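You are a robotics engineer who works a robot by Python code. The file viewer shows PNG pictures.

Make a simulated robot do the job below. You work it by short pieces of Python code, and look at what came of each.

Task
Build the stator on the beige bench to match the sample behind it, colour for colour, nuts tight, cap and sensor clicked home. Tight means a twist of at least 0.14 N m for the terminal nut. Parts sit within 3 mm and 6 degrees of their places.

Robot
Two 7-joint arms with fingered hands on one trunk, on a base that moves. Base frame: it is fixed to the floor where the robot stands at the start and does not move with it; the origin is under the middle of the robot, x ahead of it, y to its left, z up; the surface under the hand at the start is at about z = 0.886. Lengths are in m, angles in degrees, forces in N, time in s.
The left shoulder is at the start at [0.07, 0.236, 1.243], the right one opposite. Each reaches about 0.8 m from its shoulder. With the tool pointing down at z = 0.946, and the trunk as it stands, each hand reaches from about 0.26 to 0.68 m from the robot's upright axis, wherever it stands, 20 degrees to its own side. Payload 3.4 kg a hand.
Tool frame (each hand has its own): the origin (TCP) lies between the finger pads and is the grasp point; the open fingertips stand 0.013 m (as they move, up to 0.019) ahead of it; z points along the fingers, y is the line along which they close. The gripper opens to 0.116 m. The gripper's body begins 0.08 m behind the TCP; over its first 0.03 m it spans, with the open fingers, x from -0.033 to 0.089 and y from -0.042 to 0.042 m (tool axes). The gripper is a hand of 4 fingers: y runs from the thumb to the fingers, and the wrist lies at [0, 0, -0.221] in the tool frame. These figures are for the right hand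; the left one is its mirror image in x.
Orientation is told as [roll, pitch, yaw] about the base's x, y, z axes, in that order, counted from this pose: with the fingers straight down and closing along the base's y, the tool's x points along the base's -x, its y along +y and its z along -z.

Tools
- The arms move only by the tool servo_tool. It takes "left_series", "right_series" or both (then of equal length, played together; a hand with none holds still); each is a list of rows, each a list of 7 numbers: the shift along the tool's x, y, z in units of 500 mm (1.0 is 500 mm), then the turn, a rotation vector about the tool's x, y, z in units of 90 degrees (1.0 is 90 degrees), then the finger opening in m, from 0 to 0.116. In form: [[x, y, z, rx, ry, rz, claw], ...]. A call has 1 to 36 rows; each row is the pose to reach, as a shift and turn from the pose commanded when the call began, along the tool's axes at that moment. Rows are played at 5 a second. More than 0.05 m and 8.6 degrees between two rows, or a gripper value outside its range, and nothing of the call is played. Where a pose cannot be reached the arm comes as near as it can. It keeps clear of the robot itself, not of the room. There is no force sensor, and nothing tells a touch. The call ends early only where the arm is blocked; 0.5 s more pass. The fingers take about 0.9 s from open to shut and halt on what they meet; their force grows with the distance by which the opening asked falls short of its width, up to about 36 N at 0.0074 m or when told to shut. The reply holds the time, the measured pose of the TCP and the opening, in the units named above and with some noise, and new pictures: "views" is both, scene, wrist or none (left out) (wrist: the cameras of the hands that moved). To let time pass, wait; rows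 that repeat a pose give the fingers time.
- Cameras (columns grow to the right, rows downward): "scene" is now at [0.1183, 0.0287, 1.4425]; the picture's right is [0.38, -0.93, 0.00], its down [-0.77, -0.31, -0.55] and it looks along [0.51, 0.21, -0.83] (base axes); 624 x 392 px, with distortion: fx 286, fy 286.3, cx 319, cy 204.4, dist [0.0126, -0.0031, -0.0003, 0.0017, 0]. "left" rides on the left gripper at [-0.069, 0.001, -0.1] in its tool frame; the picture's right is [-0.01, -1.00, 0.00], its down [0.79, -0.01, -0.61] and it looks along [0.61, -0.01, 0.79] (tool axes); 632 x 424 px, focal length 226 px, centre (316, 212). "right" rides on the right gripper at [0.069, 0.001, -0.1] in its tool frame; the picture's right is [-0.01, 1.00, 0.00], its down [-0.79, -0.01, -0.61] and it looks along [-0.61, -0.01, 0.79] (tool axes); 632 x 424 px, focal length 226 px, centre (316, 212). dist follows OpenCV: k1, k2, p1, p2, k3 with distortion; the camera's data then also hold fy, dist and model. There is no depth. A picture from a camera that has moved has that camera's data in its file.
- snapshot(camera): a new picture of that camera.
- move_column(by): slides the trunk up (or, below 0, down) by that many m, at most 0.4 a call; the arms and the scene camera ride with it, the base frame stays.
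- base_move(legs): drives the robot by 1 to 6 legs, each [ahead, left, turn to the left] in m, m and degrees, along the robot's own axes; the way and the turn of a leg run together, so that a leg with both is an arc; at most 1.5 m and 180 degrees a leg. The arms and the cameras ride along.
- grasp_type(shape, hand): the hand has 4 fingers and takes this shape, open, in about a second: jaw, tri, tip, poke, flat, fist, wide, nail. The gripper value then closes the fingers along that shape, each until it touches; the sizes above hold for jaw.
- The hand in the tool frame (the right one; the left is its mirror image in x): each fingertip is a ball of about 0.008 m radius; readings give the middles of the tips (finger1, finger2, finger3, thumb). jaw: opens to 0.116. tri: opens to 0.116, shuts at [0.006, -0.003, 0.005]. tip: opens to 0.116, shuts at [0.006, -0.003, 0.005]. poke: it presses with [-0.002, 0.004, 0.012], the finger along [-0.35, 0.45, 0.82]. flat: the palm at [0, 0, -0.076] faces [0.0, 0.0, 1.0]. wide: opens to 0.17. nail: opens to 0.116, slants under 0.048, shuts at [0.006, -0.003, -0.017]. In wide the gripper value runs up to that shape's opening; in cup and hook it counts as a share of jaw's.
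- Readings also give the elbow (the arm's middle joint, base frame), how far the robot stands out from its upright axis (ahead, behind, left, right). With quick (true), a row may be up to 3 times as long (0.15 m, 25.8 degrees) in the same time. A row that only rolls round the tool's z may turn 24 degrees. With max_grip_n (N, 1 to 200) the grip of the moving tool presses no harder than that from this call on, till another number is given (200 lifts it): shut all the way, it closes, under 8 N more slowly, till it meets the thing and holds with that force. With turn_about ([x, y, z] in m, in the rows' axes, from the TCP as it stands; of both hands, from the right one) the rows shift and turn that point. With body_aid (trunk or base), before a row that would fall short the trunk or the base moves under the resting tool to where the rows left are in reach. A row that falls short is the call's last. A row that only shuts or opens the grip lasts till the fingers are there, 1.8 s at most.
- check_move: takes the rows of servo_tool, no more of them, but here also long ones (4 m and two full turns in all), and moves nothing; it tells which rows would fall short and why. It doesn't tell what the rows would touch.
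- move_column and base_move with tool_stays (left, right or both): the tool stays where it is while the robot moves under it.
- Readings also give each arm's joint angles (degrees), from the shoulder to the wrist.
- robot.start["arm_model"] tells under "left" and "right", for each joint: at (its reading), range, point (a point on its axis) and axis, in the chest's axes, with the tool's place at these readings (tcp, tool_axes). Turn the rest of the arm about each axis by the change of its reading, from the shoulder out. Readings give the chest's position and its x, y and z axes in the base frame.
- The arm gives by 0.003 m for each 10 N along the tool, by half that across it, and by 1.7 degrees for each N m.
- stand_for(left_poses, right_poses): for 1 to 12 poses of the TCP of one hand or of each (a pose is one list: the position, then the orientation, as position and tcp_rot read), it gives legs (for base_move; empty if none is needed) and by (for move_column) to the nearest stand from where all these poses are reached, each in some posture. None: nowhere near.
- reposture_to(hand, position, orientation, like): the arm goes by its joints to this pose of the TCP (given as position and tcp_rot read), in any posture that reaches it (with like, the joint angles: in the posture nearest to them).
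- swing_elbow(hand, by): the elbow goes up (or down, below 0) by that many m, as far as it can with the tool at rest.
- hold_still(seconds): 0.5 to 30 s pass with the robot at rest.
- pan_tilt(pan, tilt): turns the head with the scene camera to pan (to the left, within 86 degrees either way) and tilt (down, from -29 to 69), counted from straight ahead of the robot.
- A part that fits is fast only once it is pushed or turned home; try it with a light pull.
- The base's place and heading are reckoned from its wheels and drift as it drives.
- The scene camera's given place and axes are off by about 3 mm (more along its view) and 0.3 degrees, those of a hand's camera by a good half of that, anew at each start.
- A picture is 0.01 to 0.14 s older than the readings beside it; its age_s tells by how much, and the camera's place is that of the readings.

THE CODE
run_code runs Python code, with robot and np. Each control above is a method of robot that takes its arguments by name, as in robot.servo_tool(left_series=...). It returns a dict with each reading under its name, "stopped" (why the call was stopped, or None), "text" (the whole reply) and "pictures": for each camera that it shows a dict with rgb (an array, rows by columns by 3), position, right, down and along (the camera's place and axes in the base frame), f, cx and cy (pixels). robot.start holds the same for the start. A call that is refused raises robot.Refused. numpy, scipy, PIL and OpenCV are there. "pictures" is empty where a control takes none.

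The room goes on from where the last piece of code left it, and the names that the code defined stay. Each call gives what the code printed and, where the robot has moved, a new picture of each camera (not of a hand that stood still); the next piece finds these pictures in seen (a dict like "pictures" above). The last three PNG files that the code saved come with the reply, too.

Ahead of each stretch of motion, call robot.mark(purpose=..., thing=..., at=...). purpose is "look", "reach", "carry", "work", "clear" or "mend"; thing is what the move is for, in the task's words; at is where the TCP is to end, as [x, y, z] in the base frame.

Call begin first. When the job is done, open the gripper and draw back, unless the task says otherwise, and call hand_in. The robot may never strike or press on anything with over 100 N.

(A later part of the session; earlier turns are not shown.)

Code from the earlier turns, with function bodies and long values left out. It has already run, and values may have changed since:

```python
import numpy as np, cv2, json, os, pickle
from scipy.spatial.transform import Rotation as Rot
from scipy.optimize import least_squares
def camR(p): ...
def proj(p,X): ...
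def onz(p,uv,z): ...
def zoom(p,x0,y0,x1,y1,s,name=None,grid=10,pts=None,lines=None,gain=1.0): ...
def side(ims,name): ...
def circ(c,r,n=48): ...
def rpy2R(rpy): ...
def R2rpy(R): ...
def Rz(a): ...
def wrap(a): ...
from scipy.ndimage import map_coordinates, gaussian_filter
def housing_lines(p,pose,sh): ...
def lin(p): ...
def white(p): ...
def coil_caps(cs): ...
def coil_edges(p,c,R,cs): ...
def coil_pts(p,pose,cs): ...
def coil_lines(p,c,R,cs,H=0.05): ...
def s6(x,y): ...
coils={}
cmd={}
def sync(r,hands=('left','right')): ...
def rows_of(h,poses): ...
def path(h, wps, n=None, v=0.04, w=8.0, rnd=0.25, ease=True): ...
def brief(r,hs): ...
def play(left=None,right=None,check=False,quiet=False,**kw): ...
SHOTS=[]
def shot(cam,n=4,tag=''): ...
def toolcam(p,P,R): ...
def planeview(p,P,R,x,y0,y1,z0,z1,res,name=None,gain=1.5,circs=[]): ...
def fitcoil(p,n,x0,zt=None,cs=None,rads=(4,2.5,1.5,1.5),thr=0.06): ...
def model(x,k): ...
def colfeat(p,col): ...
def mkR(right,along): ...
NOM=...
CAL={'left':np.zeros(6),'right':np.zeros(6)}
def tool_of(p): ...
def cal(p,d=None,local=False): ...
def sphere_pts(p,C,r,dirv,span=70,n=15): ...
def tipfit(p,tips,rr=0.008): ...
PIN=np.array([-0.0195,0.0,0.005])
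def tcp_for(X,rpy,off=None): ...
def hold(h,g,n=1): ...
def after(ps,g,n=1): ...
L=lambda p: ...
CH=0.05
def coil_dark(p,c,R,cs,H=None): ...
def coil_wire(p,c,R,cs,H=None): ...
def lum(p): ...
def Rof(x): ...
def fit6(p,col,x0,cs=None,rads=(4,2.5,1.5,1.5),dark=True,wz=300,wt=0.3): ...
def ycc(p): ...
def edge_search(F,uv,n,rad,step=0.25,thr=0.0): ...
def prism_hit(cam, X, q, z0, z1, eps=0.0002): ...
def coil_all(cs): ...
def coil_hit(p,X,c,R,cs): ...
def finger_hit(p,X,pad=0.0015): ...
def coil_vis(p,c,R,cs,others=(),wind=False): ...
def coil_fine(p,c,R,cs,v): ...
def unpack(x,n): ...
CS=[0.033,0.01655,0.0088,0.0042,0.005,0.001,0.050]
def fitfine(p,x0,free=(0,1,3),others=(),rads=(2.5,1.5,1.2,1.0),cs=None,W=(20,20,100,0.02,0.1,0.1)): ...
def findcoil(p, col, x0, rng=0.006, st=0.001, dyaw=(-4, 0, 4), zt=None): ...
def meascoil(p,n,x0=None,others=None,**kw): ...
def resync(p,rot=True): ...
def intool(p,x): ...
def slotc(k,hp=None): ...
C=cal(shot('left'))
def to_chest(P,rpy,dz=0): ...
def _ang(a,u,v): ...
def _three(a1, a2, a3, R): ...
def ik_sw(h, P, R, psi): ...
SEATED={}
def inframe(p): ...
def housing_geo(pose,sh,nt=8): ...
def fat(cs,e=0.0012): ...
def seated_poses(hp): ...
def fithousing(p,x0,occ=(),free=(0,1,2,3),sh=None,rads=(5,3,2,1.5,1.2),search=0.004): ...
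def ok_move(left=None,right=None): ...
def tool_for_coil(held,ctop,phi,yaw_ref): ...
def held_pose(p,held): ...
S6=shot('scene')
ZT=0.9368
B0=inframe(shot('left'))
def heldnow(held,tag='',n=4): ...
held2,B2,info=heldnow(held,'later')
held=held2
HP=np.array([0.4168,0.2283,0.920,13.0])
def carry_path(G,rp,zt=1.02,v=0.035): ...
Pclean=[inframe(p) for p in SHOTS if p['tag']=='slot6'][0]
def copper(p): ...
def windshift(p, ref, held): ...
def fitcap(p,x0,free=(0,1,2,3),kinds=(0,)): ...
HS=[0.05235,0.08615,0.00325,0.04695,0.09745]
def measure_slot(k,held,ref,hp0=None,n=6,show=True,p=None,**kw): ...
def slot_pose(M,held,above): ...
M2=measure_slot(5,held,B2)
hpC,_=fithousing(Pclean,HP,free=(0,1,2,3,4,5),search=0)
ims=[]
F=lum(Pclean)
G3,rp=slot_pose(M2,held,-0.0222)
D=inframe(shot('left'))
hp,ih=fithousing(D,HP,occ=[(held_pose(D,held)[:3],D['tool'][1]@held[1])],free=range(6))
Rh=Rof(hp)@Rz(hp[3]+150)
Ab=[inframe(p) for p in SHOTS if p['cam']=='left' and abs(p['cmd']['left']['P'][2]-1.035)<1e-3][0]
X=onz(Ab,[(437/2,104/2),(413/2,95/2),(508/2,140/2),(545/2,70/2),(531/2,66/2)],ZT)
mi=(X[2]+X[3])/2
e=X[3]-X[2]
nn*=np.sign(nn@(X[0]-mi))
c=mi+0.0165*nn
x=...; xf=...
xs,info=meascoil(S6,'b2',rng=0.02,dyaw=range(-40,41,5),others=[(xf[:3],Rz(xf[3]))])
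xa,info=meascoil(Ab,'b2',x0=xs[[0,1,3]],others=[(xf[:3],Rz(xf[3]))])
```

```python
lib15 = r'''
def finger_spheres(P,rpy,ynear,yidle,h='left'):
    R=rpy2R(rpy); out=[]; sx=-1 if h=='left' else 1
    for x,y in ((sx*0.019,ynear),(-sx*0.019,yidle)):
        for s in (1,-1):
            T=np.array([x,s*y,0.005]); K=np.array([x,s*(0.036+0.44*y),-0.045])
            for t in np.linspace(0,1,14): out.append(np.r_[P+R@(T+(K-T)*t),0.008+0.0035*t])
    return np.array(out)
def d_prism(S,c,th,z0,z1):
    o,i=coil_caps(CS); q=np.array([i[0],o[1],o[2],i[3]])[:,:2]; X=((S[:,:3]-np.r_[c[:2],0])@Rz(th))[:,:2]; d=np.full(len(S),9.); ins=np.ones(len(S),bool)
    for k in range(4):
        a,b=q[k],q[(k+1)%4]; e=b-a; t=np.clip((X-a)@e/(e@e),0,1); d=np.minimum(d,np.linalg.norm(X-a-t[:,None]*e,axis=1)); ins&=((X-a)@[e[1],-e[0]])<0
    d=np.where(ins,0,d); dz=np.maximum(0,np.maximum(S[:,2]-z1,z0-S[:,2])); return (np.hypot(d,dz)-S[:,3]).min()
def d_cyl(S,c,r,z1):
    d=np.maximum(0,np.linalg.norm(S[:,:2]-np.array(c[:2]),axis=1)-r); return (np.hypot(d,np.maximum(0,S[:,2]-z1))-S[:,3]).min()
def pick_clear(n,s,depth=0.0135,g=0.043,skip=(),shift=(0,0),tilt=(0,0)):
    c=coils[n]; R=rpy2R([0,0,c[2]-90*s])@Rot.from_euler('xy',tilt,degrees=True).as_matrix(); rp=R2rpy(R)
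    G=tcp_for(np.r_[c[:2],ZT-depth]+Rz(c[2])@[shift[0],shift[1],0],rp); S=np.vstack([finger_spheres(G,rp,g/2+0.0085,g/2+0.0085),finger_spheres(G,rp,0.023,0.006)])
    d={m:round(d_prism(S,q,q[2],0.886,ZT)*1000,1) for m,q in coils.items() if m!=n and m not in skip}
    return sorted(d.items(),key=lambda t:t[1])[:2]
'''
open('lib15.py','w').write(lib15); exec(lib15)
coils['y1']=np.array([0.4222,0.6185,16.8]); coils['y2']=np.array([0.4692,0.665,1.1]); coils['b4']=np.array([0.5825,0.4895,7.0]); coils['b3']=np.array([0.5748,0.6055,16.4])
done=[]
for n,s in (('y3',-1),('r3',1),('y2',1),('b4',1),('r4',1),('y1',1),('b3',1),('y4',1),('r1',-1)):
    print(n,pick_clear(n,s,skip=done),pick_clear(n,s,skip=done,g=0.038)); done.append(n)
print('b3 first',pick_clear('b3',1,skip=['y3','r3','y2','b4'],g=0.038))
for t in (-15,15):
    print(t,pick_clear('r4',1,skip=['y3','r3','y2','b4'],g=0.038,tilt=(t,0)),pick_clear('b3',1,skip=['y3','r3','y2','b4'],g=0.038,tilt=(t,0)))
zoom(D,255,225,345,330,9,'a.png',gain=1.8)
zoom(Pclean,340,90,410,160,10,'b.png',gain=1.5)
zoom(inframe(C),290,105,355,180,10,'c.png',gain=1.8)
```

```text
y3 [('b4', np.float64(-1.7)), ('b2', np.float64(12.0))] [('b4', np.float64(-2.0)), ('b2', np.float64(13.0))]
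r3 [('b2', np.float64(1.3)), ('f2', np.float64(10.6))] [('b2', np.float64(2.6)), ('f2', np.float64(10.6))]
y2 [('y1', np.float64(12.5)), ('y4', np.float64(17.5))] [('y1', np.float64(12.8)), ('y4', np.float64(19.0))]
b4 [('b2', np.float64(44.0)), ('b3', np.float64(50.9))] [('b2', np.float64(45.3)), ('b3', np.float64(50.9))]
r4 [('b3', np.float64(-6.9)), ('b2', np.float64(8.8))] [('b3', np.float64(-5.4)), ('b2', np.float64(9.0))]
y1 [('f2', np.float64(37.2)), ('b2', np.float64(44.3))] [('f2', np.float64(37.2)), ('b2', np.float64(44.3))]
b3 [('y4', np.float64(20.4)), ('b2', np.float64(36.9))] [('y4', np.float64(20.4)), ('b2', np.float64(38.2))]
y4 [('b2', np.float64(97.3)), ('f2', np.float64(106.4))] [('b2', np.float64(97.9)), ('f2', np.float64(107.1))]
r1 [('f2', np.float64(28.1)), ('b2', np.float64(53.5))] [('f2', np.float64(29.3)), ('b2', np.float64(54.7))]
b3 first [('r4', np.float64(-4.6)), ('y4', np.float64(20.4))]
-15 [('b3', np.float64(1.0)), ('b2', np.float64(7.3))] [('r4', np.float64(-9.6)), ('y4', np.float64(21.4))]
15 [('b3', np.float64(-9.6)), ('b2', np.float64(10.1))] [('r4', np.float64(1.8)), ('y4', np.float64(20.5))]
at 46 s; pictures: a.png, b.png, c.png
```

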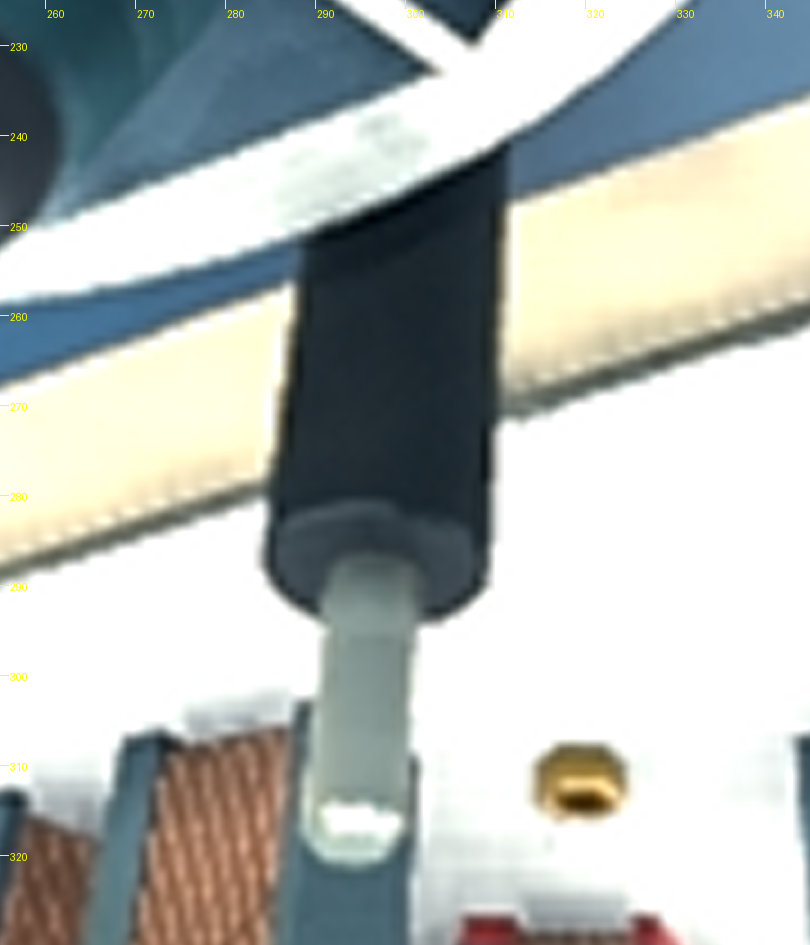

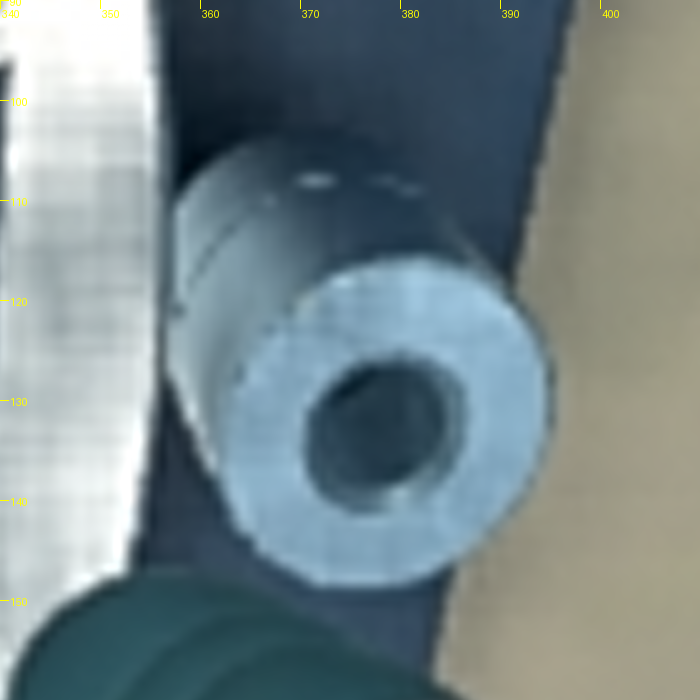

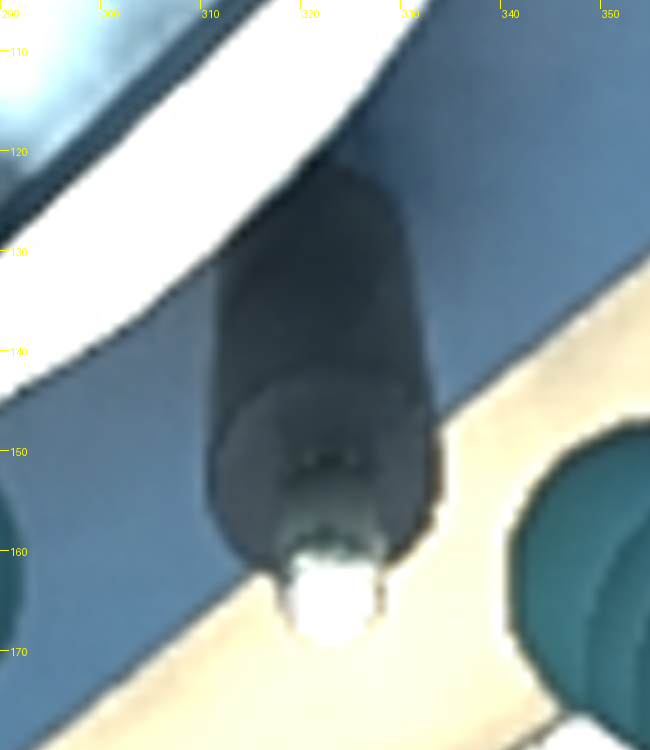

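```python
lib16 = r'''
CN={'r':'red coil','y':'yellow coil','b':'blue coil','f':'red coil'}
ST={}
def grasp_rpy(th,s,tilt=(0,0),yaw_ref=None):
    yaw=th-90*s
    if yaw_ref is not None: yaw=yaw_ref+wrap(yaw-yaw_ref)
    rp=R2rpy(rpy2R([0,0,yaw])@Rot.from_euler('xy',tilt,degrees=True).as_matrix()); rp[2]=yaw+wrap(rp[2]-yaw); return rp
def transit(G,rp,g,zt=1.0,v=0.04,h='left'):
    P0=cmd[h]['P'].copy(); r0=cmd[h]['rpy'].copy(); d=G-P0; d[2]=0; u=d/np.linalg.norm(d); rp=np.array(rp,float)
    return path(h,[dict(P=[P0[0],P0[1],max(P0[2],zt-0.02)],v=0.025),dict(P=np.r_[(P0+0.03*u)[:2],zt+0.008],rpy=r0+(rp-r0)*0.08,v=0.03),
        dict(P=np.r_[(G-0.025*u)[:2],max(zt+0.008,G[2]+0.012)],rpy=r0+(rp-r0)*0.95,g=g,v=v),dict(P=G,rpy=rp,v=0.022)])
def approach(n,s,yaw_ref,tilt=(0,0),g=0.043,depth=0.0135,zh=0.05):
    c=coils[n]; rp=grasp_rpy(c[2],s,tilt,yaw_ref); G=tcp_for([c[0],c[1],ZT-depth],rp)
    robot.mark(purpose='reach',thing=CN[n[0]],at=G.tolist())
    pl=transit(G+[0,0,zh],rp,g); ok_move(pl); play(pl)
    A=inframe(shot('left',4,'hover '+n)); x,info=meascoil(A,n); x,info=fitfine(A,x,free=range(4),others=[(np.r_[q[:2],ZT],Rz(q[2])) for m,q in coils.items() if m!=n])
    print(n,'seen',x[:4],'map',c,info['n'],round(info['med'],2))
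    ST.update(n=n,s=s,tilt=tilt,g=g,depth=depth,A=A,x=x,yaw_ref=yaw_ref)
    if info['med']>0.22 or info['n'][0]<40 or np.linalg.norm(x[:2]-c[:2])>0.0065 or abs(x[2]-ZT)>0.004:
        zoom(A,100,0,530,280,3,'a.png',grid=50,pts=info['pts']); raise RuntimeError('coil not where expected')
def descend(shift=(0,0)):
    n=ST['n']; x=ST['x']; coils[n]=x[[0,1,3]]; rp=grasp_rpy(x[3],ST['s'],ST['tilt'],ST['yaw_ref'])
    G=tcp_for(np.r_[x[:2],x[2]-ST['depth']]+Rz(x[3])@[shift[0],shift[1],0],rp)
    pl=path('left',[dict(P=G+[0,0,0.03],rpy=rp,v=0.02),dict(P=G,v=0.015)]); play(pl,quiet=True)
    p=inframe(shot('left',4,'down '+n)); x,info=meascoil(p,n,rng=0.004); x,info=fitfine(p,x,free=range(4)); held=intool(p,x)
    pin=Rz(x[3]).T@(p['tool'][0]+p['tool'][1]@PIN-x[:3]); print('pinch vs coil top (radial, tang, z)',np.round(pin*1000,1),info['n'],round(info['med'],2))
    ST.update(held=held,B0=p,x=x)
    if info['med']>0.22 or info['n'][0]<40 or abs(pin[1])>0.0032 or abs(pin[0])>0.004:
        zoom(p,100,0,530,280,3,'a.png',grid=50,pts=info['pts']); raise RuntimeError('pinch off')
def grip_lift(k,force=25,dz=0.03):
    n=ST['n']; play(hold('left',0.0,4),max_grip_n=force,quiet=True)
    robot.mark(purpose='carry',thing=CN[n[0]],at=(slotc(k)[0]+[0,0,0.02]).tolist())
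    play(path('left',[dict(dP=[0,0,dz],v=0.012)]))
    h0=ST['held']; held,p,info=heldnow(h0,'lifted '+n); ST.update(held=held,ref=p,k=k)
    if info['med']>0.22 or info['n'][0]<40 or np.linalg.norm(held[0]-h0[0])>0.005:
        zoom(p,100,0,530,280,3,'a.png',grid=50,pts=info['pts']); raise RuntimeError('hold doubtful')
    coils.pop(n,None)
def to_slot(yaw_ref,above=0.005):
    k=ST['k']; sc_,phi=slotc(k); G,rp=tool_for_coil(ST['held'],sc_+[0,0,0.05+above],phi,yaw_ref)
    pl=carry_path(G,rp); ok_move(pl); play(pl)
    M=measure_slot(k,ST['held'],ST['ref']); ST['M']=M
    if not M['good']: raise RuntimeError('check the picture')
def slot_pose(M,held,above,h='left'):
    o,Rct=held; R=M['Rh']@Rct.T; rp=R2rpy(R); y=cmd[h]['rpy'][2]; rp[2]=y+wrap(rp[2]-y)
    return M['sc']+[0,0,above+CS[6]]-R@o,rp
def enter():
    M=ST['M']; held=ST['held']; G1,rp=slot_pose(M,held,0.002); G2,_=slot_pose(M,held,-0.0045)
    play(path('left',[dict(P=G1,rpy=rp,n=1),dict(P=G2,n=2)],ease=False),quiet=True)
    M2=measure_slot(ST['k'],held,ST['ref'],hp0=M['hp'],search=0.002); ST['M2']=M2
    if not (M2['ic']['n'][0]>20 and np.abs(M2['dh']).max()<0.0012 and M2['e'][2]<-0.0025): raise RuntimeError('not in the slot?')
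def seat(gopen=0.041,deep=-0.0235):
    M2=ST['M2']; held=ST['held']; k=ST['k']; G3,rp=slot_pose(M2,held,deep); G3[:2]=(G3[:2]+cmd['left']['P'][:2])/2
    play(path('left',[dict(P=G3,rpy=rp,v=0.008)]),quiet=True)
    M3=measure_slot(k,held,ST['ref'],hp0=M2['hp'],search=0.002,n=3); ST['M3']=M3
    if not (M3['ic']['n'][0]>15 and M3['e'][2]-M3['dh'][2]<deep+0.005): raise RuntimeError('not down?')
    robot.mark(purpose='clear',thing=CN[ST['n'][0]],at=(G3+[0,0,0.05]).tolist())
    play(hold('left',gopen,1),quiet=True); seated_check(k)
def seated_check(k,h='left'):
    D=inframe(shot(h,4,'seated%d'%k)); SEATED[k]=ST['n']; hp,ih=fithousing(D,ST['M3']['hp'],free=range(6),search=0.002); Rh=Rof(hp)@Rz(hp[3]+30*k)
    x,info=fitcap(D,np.r_[hp[:3]+Rh@[0.06925,0,0.026],hp[3]+30*k,0,0]); ST['D']=D
    print('seated top vs slot',np.round((Rh.T@(x[:3]-hp[:3])-[0.06925,0,0])*1000,1),'yaw %.1f'%wrap(x[3]-hp[3]-30*k),info['n'],round(info['med'],2),'housing',ih['n'],round(ih['med'],2))
    zoom(D,200,20,430,240,4.5,'b.png',gain=1.4,grid=50,pts=np.vstack([info['pts'],ih['pts']]))
'''
open('lib16.py','w').write(lib16); exec(lib16)
print(pick_clear('r1',1))
approach('r1',1,-77); descend(); grip_lift(6)
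```

```text
[('f2', np.float64(21.8)), ('y1', np.float64(42.4))]
left t 49.6 pos [0.3575, 0.5265, 0.9784] rot [0.0, 0.2, -75.4] gap 0.0414 | cmd [0.3582 0.5261 0.9783] [  0.    0.  -75.2] q [73.0, 77.3, -80.8, 129.8, 82.2, -86.7, 53.6] chestz 1.2426  
r1 seen [ 0.3632  0.5062  0.9366 15.2162] map [ 0.3632  0.5072 14.8   ] [72] 0.09
pinch vs coil top (radial, tang, z) [  1.3  -1.4 -13.3] [64] 0.06
left t 54.5 pos [0.3577, 0.5252, 0.9588] rot [0.1, 0.1, -74.9] gap 0.0187 | cmd [0.3581 0.525  0.9581] [  0.    0.  -74.8] q [69.8, 76.4, -81.3, 129.0, 79.2, -84.6, 54.5] chestz 1.2426  
lifted r1 in tool [-17.4  -0.1  -9.5] yaw/tilts [15.35 -1.31  0.56] [63] 0.08 tips [[20.8, 3.2], [5.4, 3.7], [-3.4, 3.8], [-21.8, 4.1]]
at 55 s; pictures: scene, left
```

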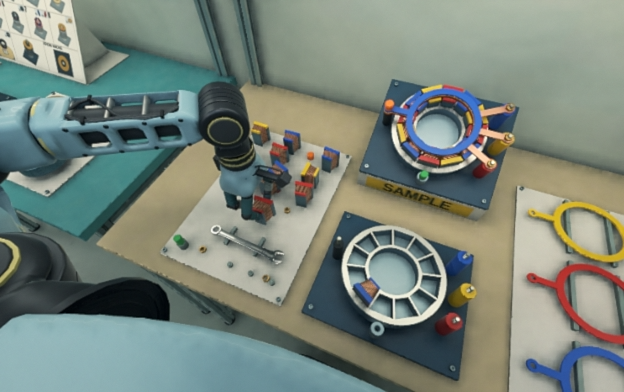

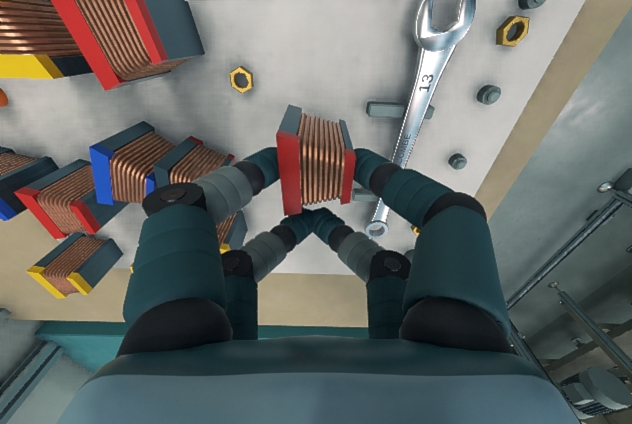

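```python
lib17 = r'''
def carry_path(G,rp,zt=1.022,v=0.038,h='left'):
    P0=cmd[h]['P'].copy(); r0=cmd[h]['rpy'].copy(); d=G-P0; d[2]=0; u=d/np.linalg.norm(d); rp=np.array(rp,float)
    return path(h,[dict(P=[P0[0],P0[1],max(P0[2],0.995)],v=0.022),dict(P=np.r_[(P0+0.025*u)[:2],zt],rpy=r0+(rp-r0)*0.06,v=0.03),
        dict(P=np.r_[(G-0.015*u)[:2],zt],rpy=r0+(rp-r0)*0.97,v=v),dict(P=[G[0],G[1],zt-0.008],rpy=rp,v=0.02),dict(P=G,v=0.017)])
'''
open('lib17.py','w').write(lib17); exec(lib17)
to_slot(-257)
```

```text
Traceback (most recent call last):
  File "code45", line 9, in <module>
    to_slot(-257)
    ~~~~~~~^^^^^^
RuntimeError: left hand would fall short: row 26, 27, 28, 29 (row 26: the arm would meet the robot's body; short by 0.003 m and 74.0 degrees; another posture of the arm reaches the last pose; with body_aid the robot looks for a place from which the rows are in reach)
left fingertips at the last pose, as now bent (base frame): [[0.328, 0.209, 0.962], [0.351, 0.176, 0.962], [0.36, 0.178, 0.962], [0.37, 0.219, 0.961]]
at 55 s; pictures: scene
```

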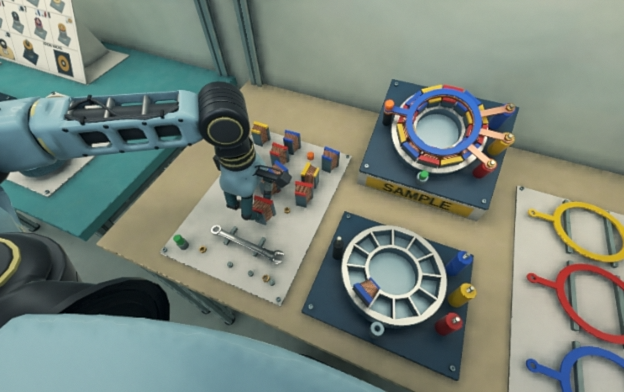

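```python
lib18 = r'''
def rows_of(h,poses):
    P0=cmd[h]['P']; R0=rpy2R(cmd[h]['rpy']); out=[]; prev=np.zeros(3)
    for P,rpy,g in poses:
        d=R0.T@(np.asarray(P)-P0); rv=Rot.from_matrix(R0.T@rpy2R(rpy)).as_rotvec(degrees=True); a=np.linalg.norm(rv)
        if a>1e-6:
            alt=rv*(a-360)/a
            if np.linalg.norm(alt-prev)<np.linalg.norm(rv-prev): rv=alt
        prev=rv; out.append([float(v) for v in list(d/0.5)+list(rv/90)+[g]])
    return out
'''
open('lib18.py','w').write(lib18); exec(lib18)
sc_,phi=slotc(6); G,rp=tool_for_coil(ST['held'],sc_+[0,0,0.055],phi,-257); pl=carry_path(G,rp); print(G,rp,len(pl))
print(play(pl,check=True))
print(np.round(np.array(rows_of('left',pl))[20:],2))
```

```text
[0.3531 0.1955 0.9659] [   0.5616    1.3129 -257.1351] 29
every row is in reach
left fingertips at the last pose, as now bent (base frame): [[0.328, 0.209, 0.962], [0.351, 0.176, 0.962], [0.36, 0.178, 0.962], [0.37, 0.219, 0.961]]
[[-0.51 -0.15 -0.13 -0.02 -0.    1.64  0.  ]
 [-0.53 -0.15 -0.13 -0.02 -0.    1.73  0.  ]
 [-0.56 -0.16 -0.13 -0.02 -0.01  1.82  0.  ]
 [-0.59 -0.17 -0.13 -0.02 -0.01  1.9   0.  ]
 [-0.61 -0.18 -0.12 -0.02 -0.01  1.99  0.  ]
 [-0.63 -0.18 -0.1  -0.02 -0.01  2.03  0.  ]
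 [-0.63 -0.18 -0.06 -0.02 -0.01  2.03  0.  ]
 [-0.63 -0.18 -0.03 -0.02 -0.01  2.03  0.  ]
 [-0.63 -0.18 -0.02 -0.02 -0.01  2.03  0.  ]]
at 55 s; pictures: scene
```

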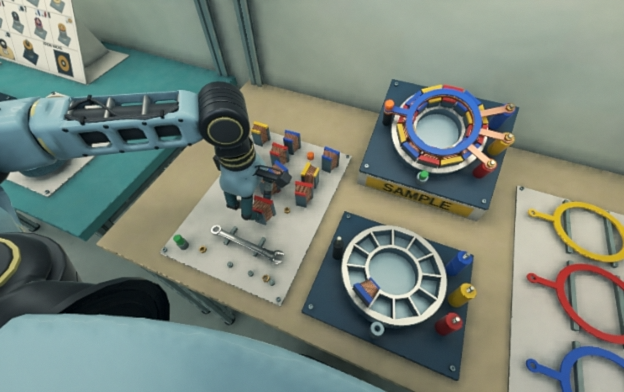

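```python
to_slot(-257)
```

```text
left t 61.8 pos [0.3529, 0.1966, 0.9667] rot [0.7, 1.4, 103.1] gap 0.0187 | cmd [0.3531 0.1955 0.9659] [   0.6    1.3 -257.1] q [77.9, 11.3, -92.0, 116.7, 77.7, -89.9, -74.9] chestz 1.2461  
housing [ 0.4157  0.2301  0.9204 12.8483  0.6809 -0.0311] [210] 0.1 | coil moved in hand [0.1 0.1 0.1] yaw 0.2 wind -0.8 px [37] 0.27
coil bottom vs slot: radial -0.69 tang 2.08 above rim 4.9 mm, tilt 0.66 -0.18 yaw 0.15
at 62 s; pictures: scene, left, a.png
```

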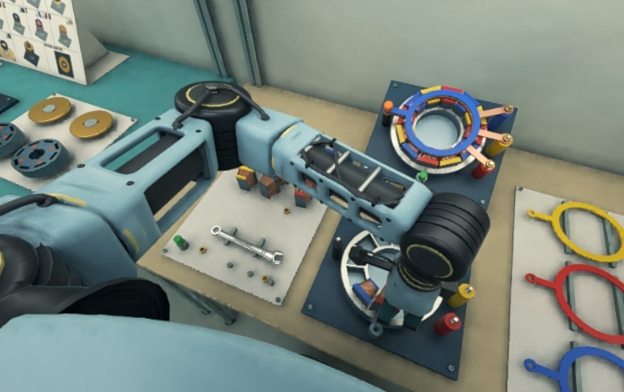

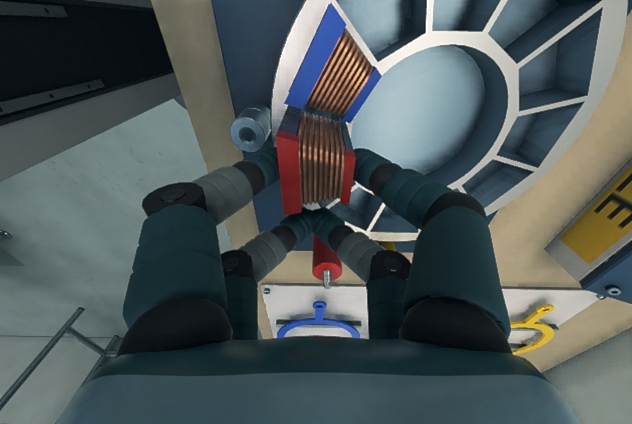

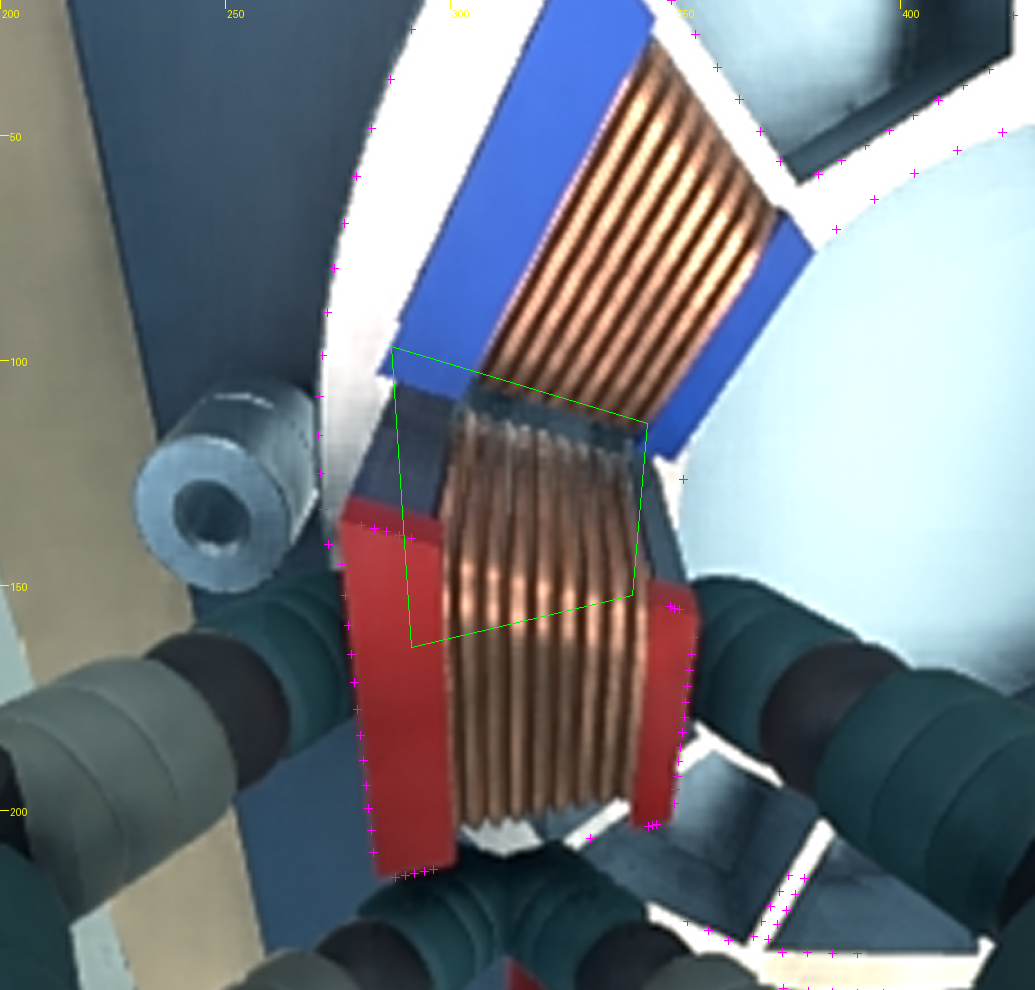

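```python
enter(); seat()
```

```text
housing [ 0.416   0.2314  0.9201 13.2201  0.4455 -0.41  ] [206] 0.09 | coil moved in hand [0.1 0.2 0.1] yaw 0.1 wind 1.7 px [36] 0.23
coil bottom vs slot: radial 0.48 tang 0.24 above rim -3.9 mm, tilt -0.31 -0.32 yaw -0.37
housing [ 0.4155  0.2313  0.9194 13.0464  0.3042 -0.088 ] [186] 0.11 | coil moved in hand [0.1 0.  0.2] yaw 0.0 wind 2.7 px [40] 0.22
coil bottom vs slot: radial -0.54 tang 0.38 above rim -23.2 mm, tilt -0.06 0.35 yaw 0.18
seated top vs slot [-0.5  0.2 26.4] yaw -0.0 [40] 0.12 housing [199] 0.11
at 65 s; pictures: scene, left, a.png, b.png
```

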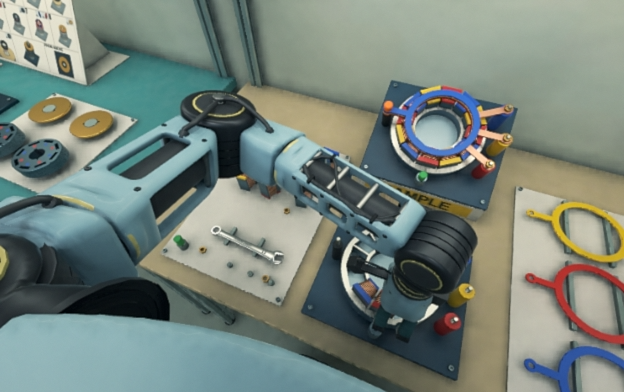

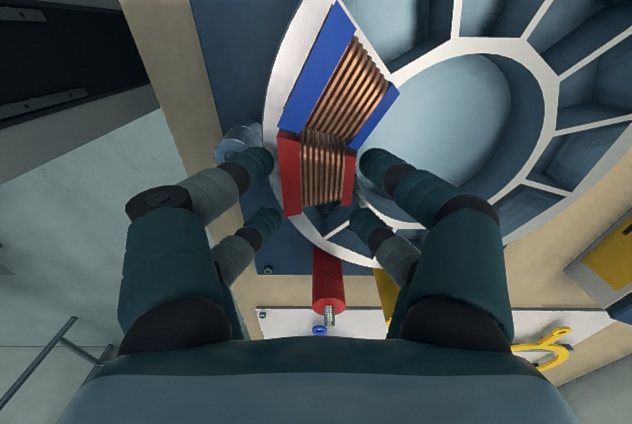

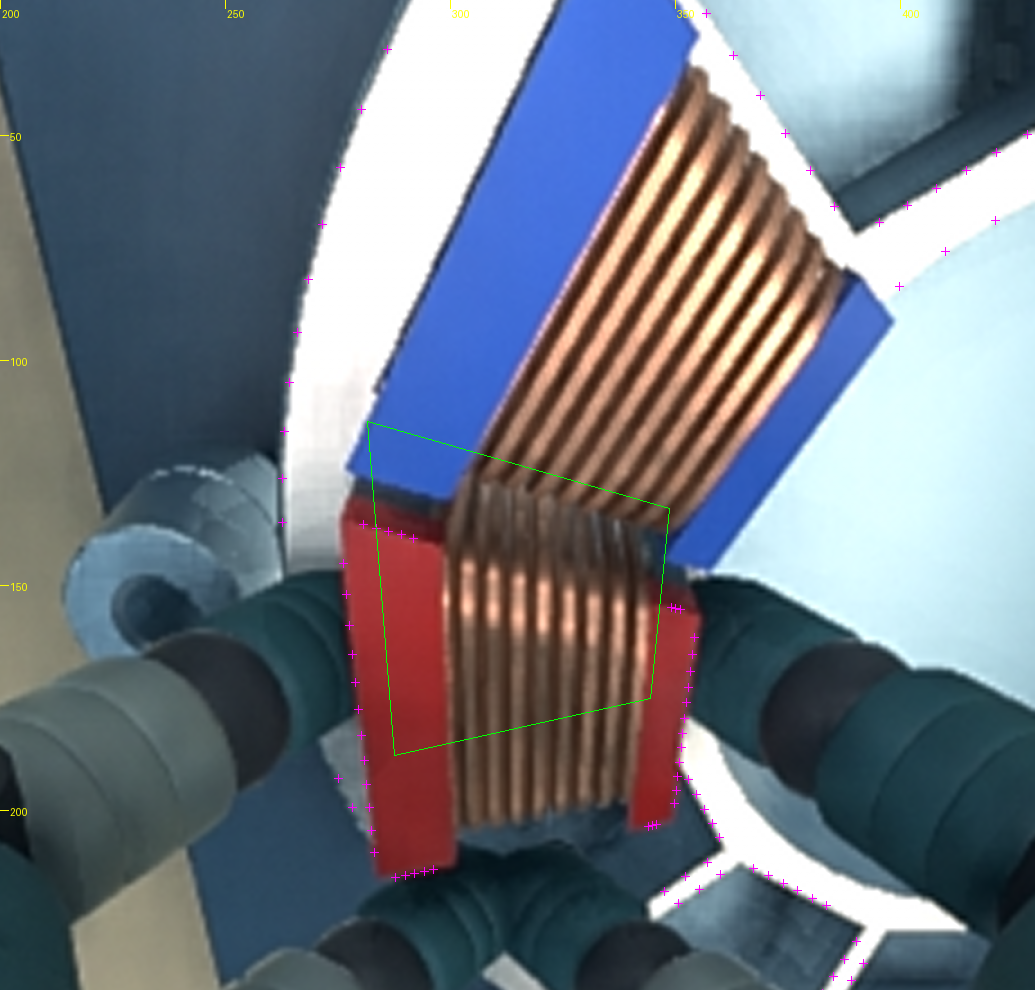

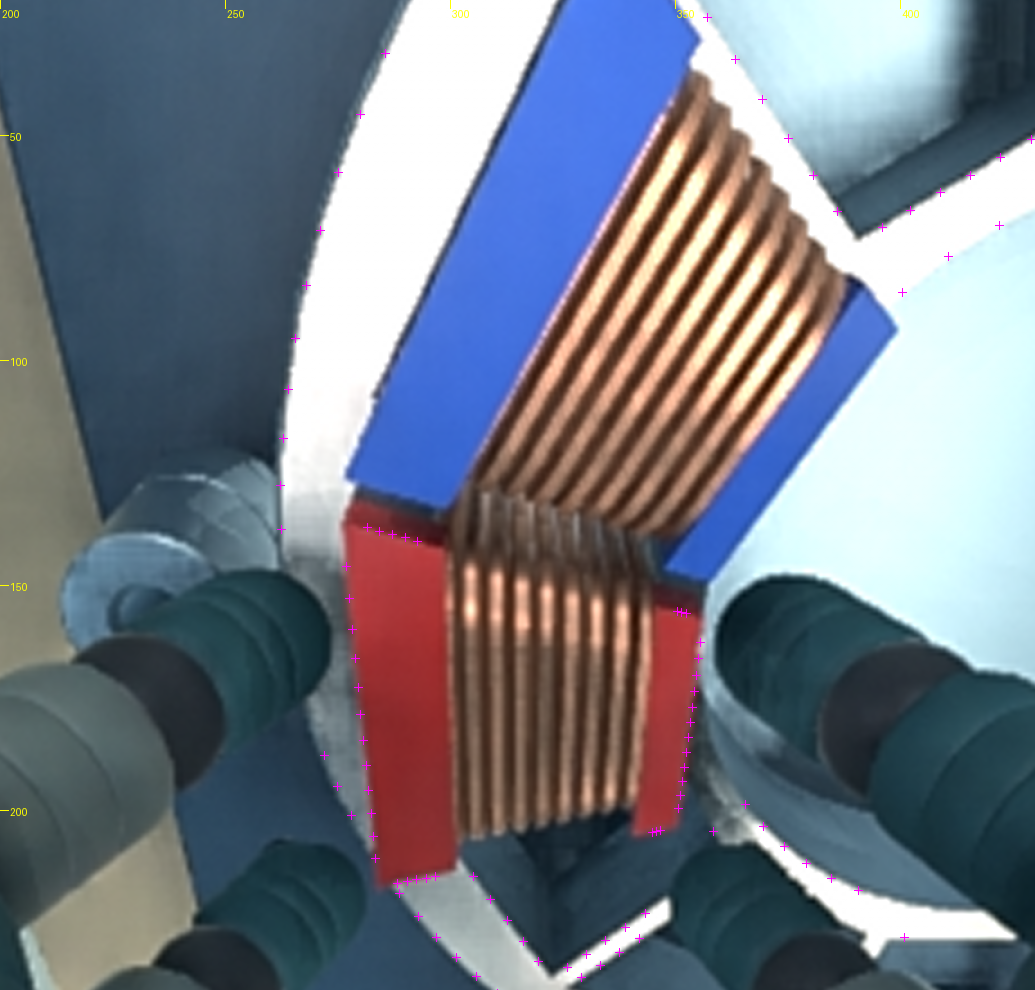

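```python
def housing_samples(cam='left',tags=('slot','seated')):
    out=[]
    keep=dict(SEATED)
    for p in SHOTS:
        if p['cam']==cam and p['tag'].startswith(tags) and 'hp_t' not in p:
            k=int(''.join(ch for ch in p['tag'] if ch.isdigit()))
            SEATED.clear(); SEATED.update(keep); q=inframe(p)
            if p is not None and p['tag']=='slot6' and p['cmd']['left']['rpy'][2]>-100: SEATED.clear()
            elif k==5: SEATED.clear(); SEATED[5]='b'
            occ=[(q['tool'][0]+q['tool'][1]@[-0.0175,0,-0.008],Rz(slotc(k)[1]))] if SEATED else []
            hp,ih=fithousing(q,HP,occ=occ,free=range(6))
            Rc=camR(q); p['hp_t']=(Rc@(hp[:3]-q['position']),Rc@Rof(hp)@Rz(hp[3]),ih['med'])
        if p['cam']==cam and 'hp_t' in p: out.append(p)
    SEATED.clear(); SEATED.update(keep); return out
def handeye(ps,cam='left',use='cmd',show=True):
    t,Rc=NOM[cam]
    def res(x):
        r=[]
        for p in ps:
            P,R=(p['cmd'][cam]['P'],rpy2R(p['cmd'][cam]['rpy'])) if use=='cmd' else tool_of(p)
            Rn=Rc@Rot.from_rotvec(x[3:6]).as_matrix().T@R.T; pos=P+R@(t+x[:3]); Rh=Rn.T@p['hp_t'][1]
            r+=list((pos+Rn.T@p['hp_t'][0]-x[6:9])*1000/0.7)+list(Rot.from_matrix(Rh@(Rot.from_rotvec([x[10],x[11],0]).as_matrix()@Rz(x[9])).T).as_rotvec(degrees=True)/0.15)
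        return np.r_[r,x[:3]*1000/[2,2,1],np.degrees(x[3:6])/[0.4,0.4,0.15],np.degrees(x[10:12])/0.2]
    s=least_squares(res,np.r_[np.zeros(6),HP,0,0],loss='soft_l1'); x=s.x
    print(use,'dt',x[:3]*1000,'drot',np.degrees(x[3:6]),'housing',x[6:10],np.degrees(x[10:]))
    if show: print(np.round(s.fun[:6*len(ps)].reshape(-1,6)*[.7,.7,.7,.15,.15,.15],2))
    return x
ps=housing_samples(); print([(p['tag'],round(p['hp_t'][2],2)) for p in ps])
xc=handeye(ps); xr=handeye(ps,use='read')
```

```text
[('slot6', 0.09), ('slot5', 0.1), ('slot5', 0.09), ('slot5', 0.11), ('slot6', 0.1), ('slot6', 0.1), ('slot6', 0.11), ('seated6', 0.11)]
cmd dt [ 0.4765 -0.3605  0.0031] drot [-0.0877  0.3933  0.0014] housing [ 0.4162  0.2298  0.9204 13.1182] [-0.0414 -0.0886]
[[ 0.14  0.06  0.01  0.16  0.03 -0.03]
 [ 0.48  0.25  0.23 -0.05 -0.01 -0.  ]
 [-0.42 -0.67 -0.49 -0.05 -0.    0.09]
 [-0.17  0.21  0.01 -0.07 -0.01  0.2 ]
 [ 0.02 -1.11  0.23  0.32  0.05 -0.27]
 [ 0.31  0.3  -0.    0.08 -0.32  0.1 ]
 [-0.21  0.29 -0.73 -0.06 -0.   -0.07]
 [-0.11  0.04  0.59 -0.25  0.03 -0.06]]
read dt [ 0.8763 -0.4796 -0.04  ] drot [0.0392 0.2815 0.0034] housing [ 0.4155  0.2295  0.9207 13.0504] [ 0.0688 -0.0297]
[[-0.01 -0.32 -0.18 -0.06  0.01 -0.05]
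 [-0.01 -0.23 -0.25 -0.02 -0.08  0.01]
 [-0.47  0.38  0.03  0.01  0.04 -0.11]
 [ 0.77  0.13 -0.03  0.09 -0.03 -0.12]
 [-0.59 -0.64  0.83  0.14  0.16 -0.04]
 [ 0.03  0.88  0.48  0.04 -0.09  0.09]
 [-0.08 -0.54 -0.38  0.01 -0.    0.09]
 [ 0.5   0.49 -0.2  -0.21 -0.    0.14]]
at 65 s; pictures: none, as the robot has not moved
```

```python
CAL['left']=np.r_[0.0006,-0.0004,0,np.radians([-0.03,0.35,0])]; PIN=np.array([-0.0186,-0.0002,0.005]); HP=np.array([0.4162,0.2298,0.9204,13.08])
for n in coils: coils[n]=coils[n]+[-0.0006,0.0012,0]
approach('y2',1,-89); descend(); grip_lift(7); to_slot(-227)
```

```text
left t 71.8 pos [0.4666, 0.6844, 0.9789] rot [0.0, 0.1, -89.0] gap 0.0429 | cmd [0.4684 0.6848 0.9783] [  0.    0.  -88.9] q [78.1, 64.9, -81.2, 83.7, 85.1, -87.4, 6.2] chestz 1.2416  
y2 seen [0.4682 0.6659 0.9365 0.9187] map [0.4686 0.6662 1.1   ] [68] 0.11
pinch vs coil top (radial, tang, z) [  0.7  -0.2 -13.1] [66] 0.08
left t 76.8 pos [0.469, 0.6829, 0.9589] rot [0.0, 0.2, -89.0] gap 0.0186 | cmd [0.4681 0.6845 0.958 ] [  0.    0.  -89.1] q [75.1, 64.4, -80.6, 83.3, 83.9, -85.0, 6.3] chestz 1.2416  
lifted y2 in tool [-19.7   0.3  -9.2] yaw/tilts [0.86 2.16 0.88] [57] 0.23 tips [[22.2, 3.7], [4.8, 3.7], [-5.6, 4.0], [-20.7, 3.7]]
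Traceback (most recent call last):
  File "code50", line 4, in <module>
    approach('y2',1,-89); descend(); grip_lift(7); to_slot(-227)
                                     ~~~~~~~~~^^^
RuntimeError: hold doubtful
at 77 s; pictures: scene, left, a.png
```

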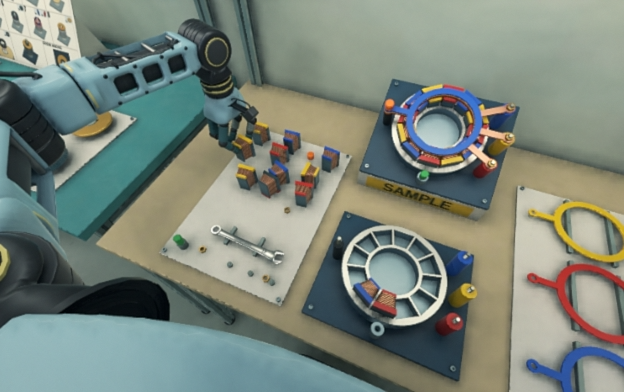

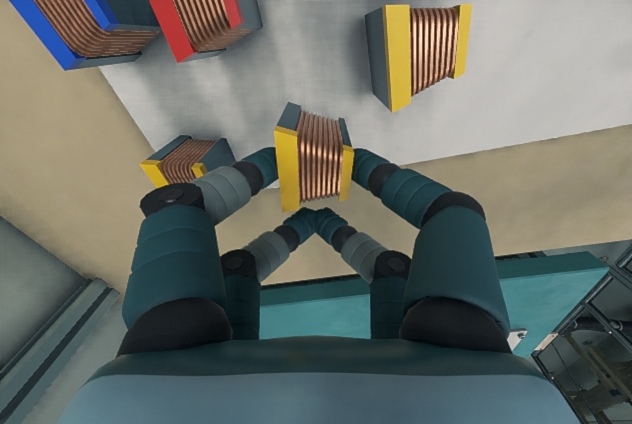

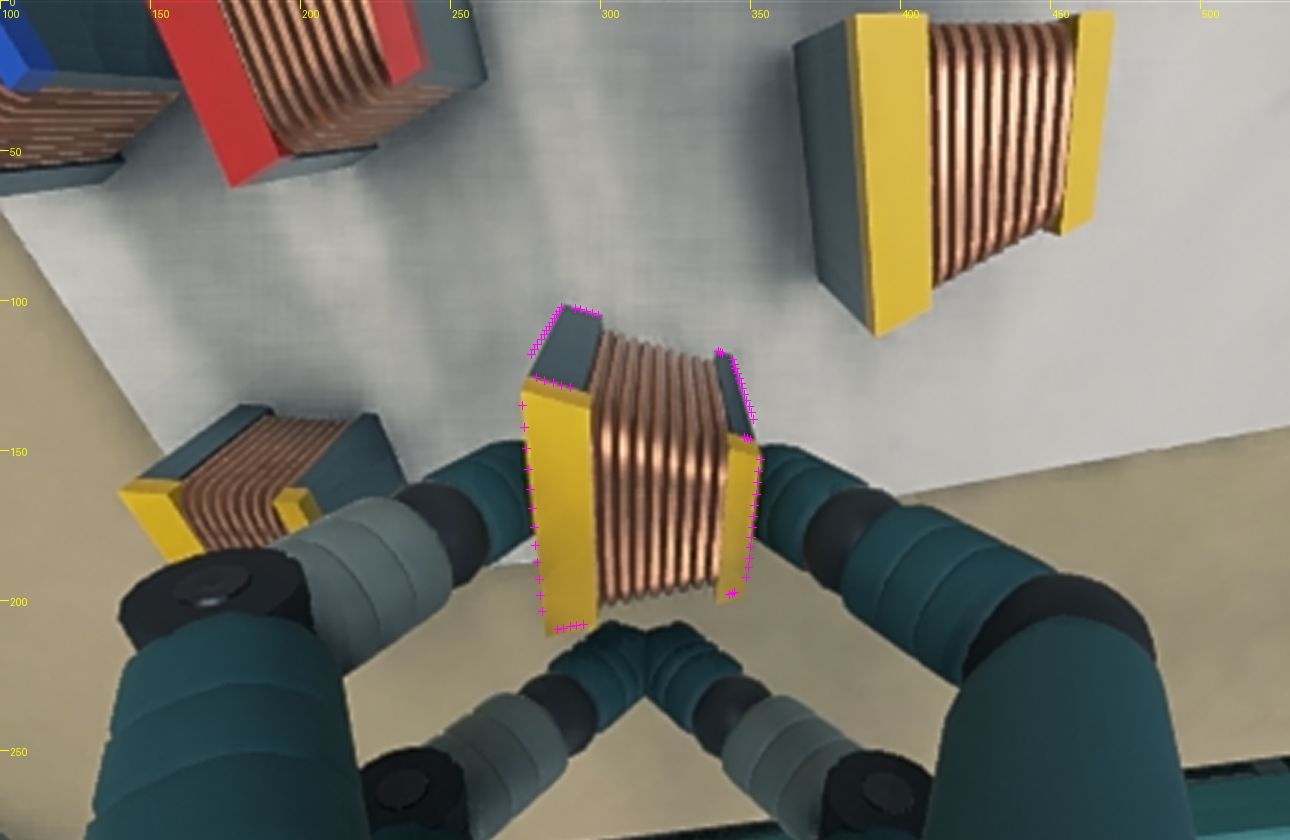

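```python
lib19 = r'''
def coil_all(cs):
    H=cs[6] if len(cs)>6 else CH; X=[];D=[];K=[]
    for k,q in enumerate(coil_caps(cs)):
        for i in range(4):
            a,b=q[i],q[(i+1)%4]; wind=(k==0 and i==3) or (k==1 and i==1)
            ts=np.linspace(0.1,0.9,12) if i in(1,3) else (np.linspace(0.25,0.75,5) if k==0 else np.array([0.4,0.5,0.6]))
            for t in ts:
                X.append(a+(b-a)*t); D.append(b-a); K.append(1 if wind else 0)
                if not wind:
                    X.append(a+(b-a)*t-[0,0,H]); D.append(b-a); K.append(2)
                    if i in (0,2): X.append(a+(b-a)*t-[0,0,cs[4]]); D.append(b-a); K.append(4)
            if (k==0 and i in(1,2)) or (k==1 and i in(0,3)):
                for t in np.linspace(0.2,0.93,12): X.append(a-[0,0,H*t]); D.append([0,0,1.]); K.append(3)
    return np.array(X),np.array(D,float),np.array(K)
def score(info):
    return info['n'][0]/(info['med']+0.05)
def heldnow(held,tag='',n=4,p=None,h='left'):
    p=inframe(shot(h,n,tag)) if p is None else p; best=None; x0=held_pose(p,held); R=p['tool'][1]
    for d in ([0,0,0],[0.001,0,0],[-0.001,0,0],[0,0,0.0012],[0,0,-0.001]):
        for rads in ((2,1.5,1.2,1.0),(4,2.5,1.5,1.0)):
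            x,info=fitfine(p,x0+np.r_[R@d,0,0,0],free=range(6),rads=rads)
            if best is None or score(info)>score(best[1]): best=(x,info)
    x,info=best; hh=intool(p,x)
    print(tag,'in tool',np.round(hh[0]*1000,1),'yaw/tilts',np.round(x[3:],2),info['n'],round(info['med'],2),'tips',np.round(np.array(p['read'][h+'_fingertips'])[:,1:]*1000,1).tolist())
    return hh,p,info
'''
open('lib19.py','w').write(lib19); exec(lib19)
p=ST['B0']
for cd in (0.004,0.0045,0.005,0.0055):
    cs=list(CS); cs[4]=cd; x,info=fitfine(p,ST['x'],free=range(6),cs=cs,rads=(1.5,1.2,1,1)); o=info['obs'][0]; K=coil_all(cs)[2][coil_vis(p,x[:3],Rz(x[3])@Rof(x),cs)]
    print(cd,np.round((((info['pts']-o[0])*o[1]).sum(1))[K==4],2),info['med'])
held,p,info=heldnow(intool(ST['B0'],ST['x']),p=ST['ref']); zoom(p,240,80,400,230,6,'a.png',pts=info['pts'])
```

```text
0.004 [ 1.5  1.5  1.5  1.5  1.5  1.5  1.5 -0.4] 0.0612824912503003
0.0045 [1.11 1.16 1.3  0.99 1.1  1.26 1.18 1.32] 0.07992056680886458
0.005 [0.65 0.68 0.74 0.53 0.64 0.77 0.73 0.83] 0.09015131883072935
0.0055 [0.26 0.29 0.36 0.16 0.26 0.37 0.36 0.47] 0.09509721895398182
 in tool [-17.8   0.4  -8.9] yaw/tilts [ 0.7  -0.27  0.87] [78] 0.11 tips [[22.2, 3.7], [4.8, 3.7], [-5.6, 4.0], [-20.7, 3.7]]
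at 77 s; pictures: a.png
```

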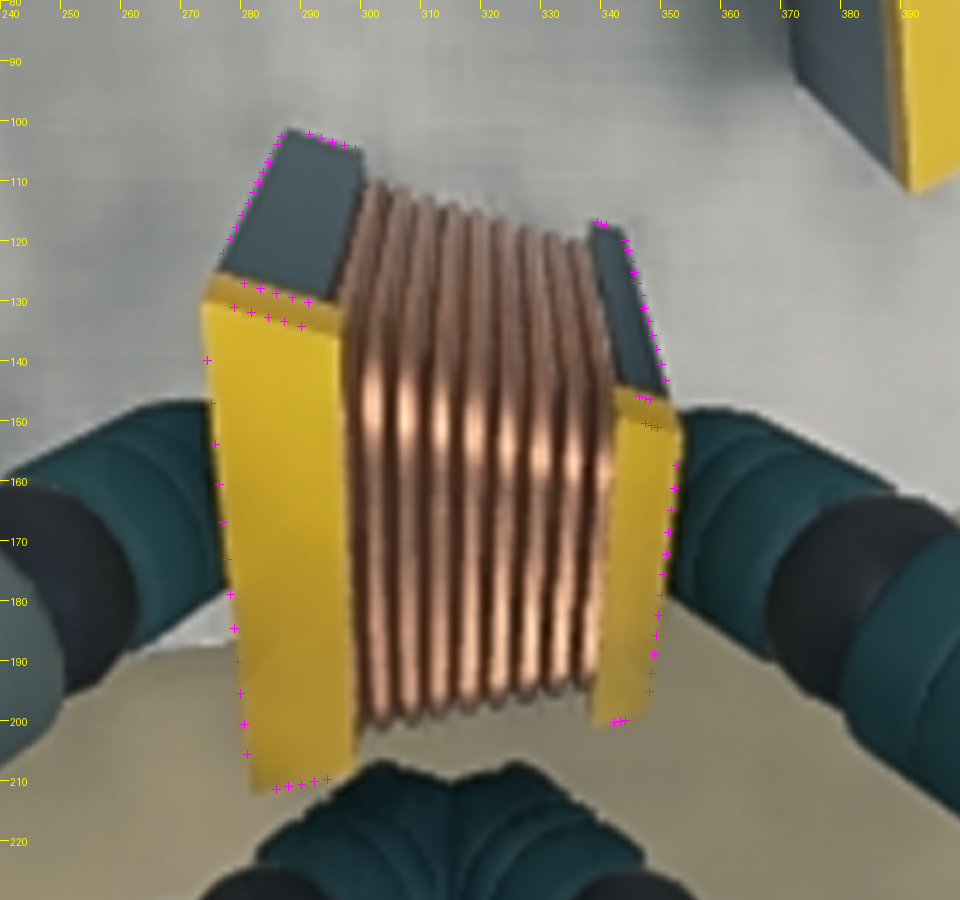

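```python
CS[4]=0.0059
held,p,info=heldnow(intool(ST['B0'],ST['x']),p=ST['ref']); ST['held']=held; coils.pop('y2',None)
_fitcap=fitcap
def fitcap(p,x0,free=(0,1,2,3),kinds=(0,4)): return _fitcap(p,x0,free,kinds)
to_slot(-227); enter(); seat()
```

```text
in tool [-17.8   0.4  -8.9] yaw/tilts [ 0.73 -0.29  0.88] [78] 0.09 tips [[22.2, 3.7], [4.8, 3.7], [-5.6, 4.0], [-20.7, 3.7]]
left t 82.9 pos [0.3774, 0.1703, 0.9663] rot [1.0, 0.3, 133.3] gap 0.0187 | cmd [0.378  0.1697 0.9666] [   0.9    0.3 -226.7] q [78.8, 4.7, -91.6, 106.9, 79.0, -89.8, -47.8] chestz 1.2437  
housing [ 0.416   0.2302  0.9216 13.0306  0.1777 -0.2704] [190] 0.09 | coil moved in hand [ 0.  -0.1 -0.2] yaw 0.0 wind -2.9 px [47] 0.18
coil bottom vs slot: radial 0.10 tang 0.53 above rim 4.2 mm, tilt -0.05 -0.32 yaw 0.05
Traceback (most recent call last):
  File "code52", line 6, in <module>
    to_slot(-227); enter(); seat()
    ~~~~~~~^^^^^^
RuntimeError: check the picture
at 83 s; pictures: scene, left, a.png
```

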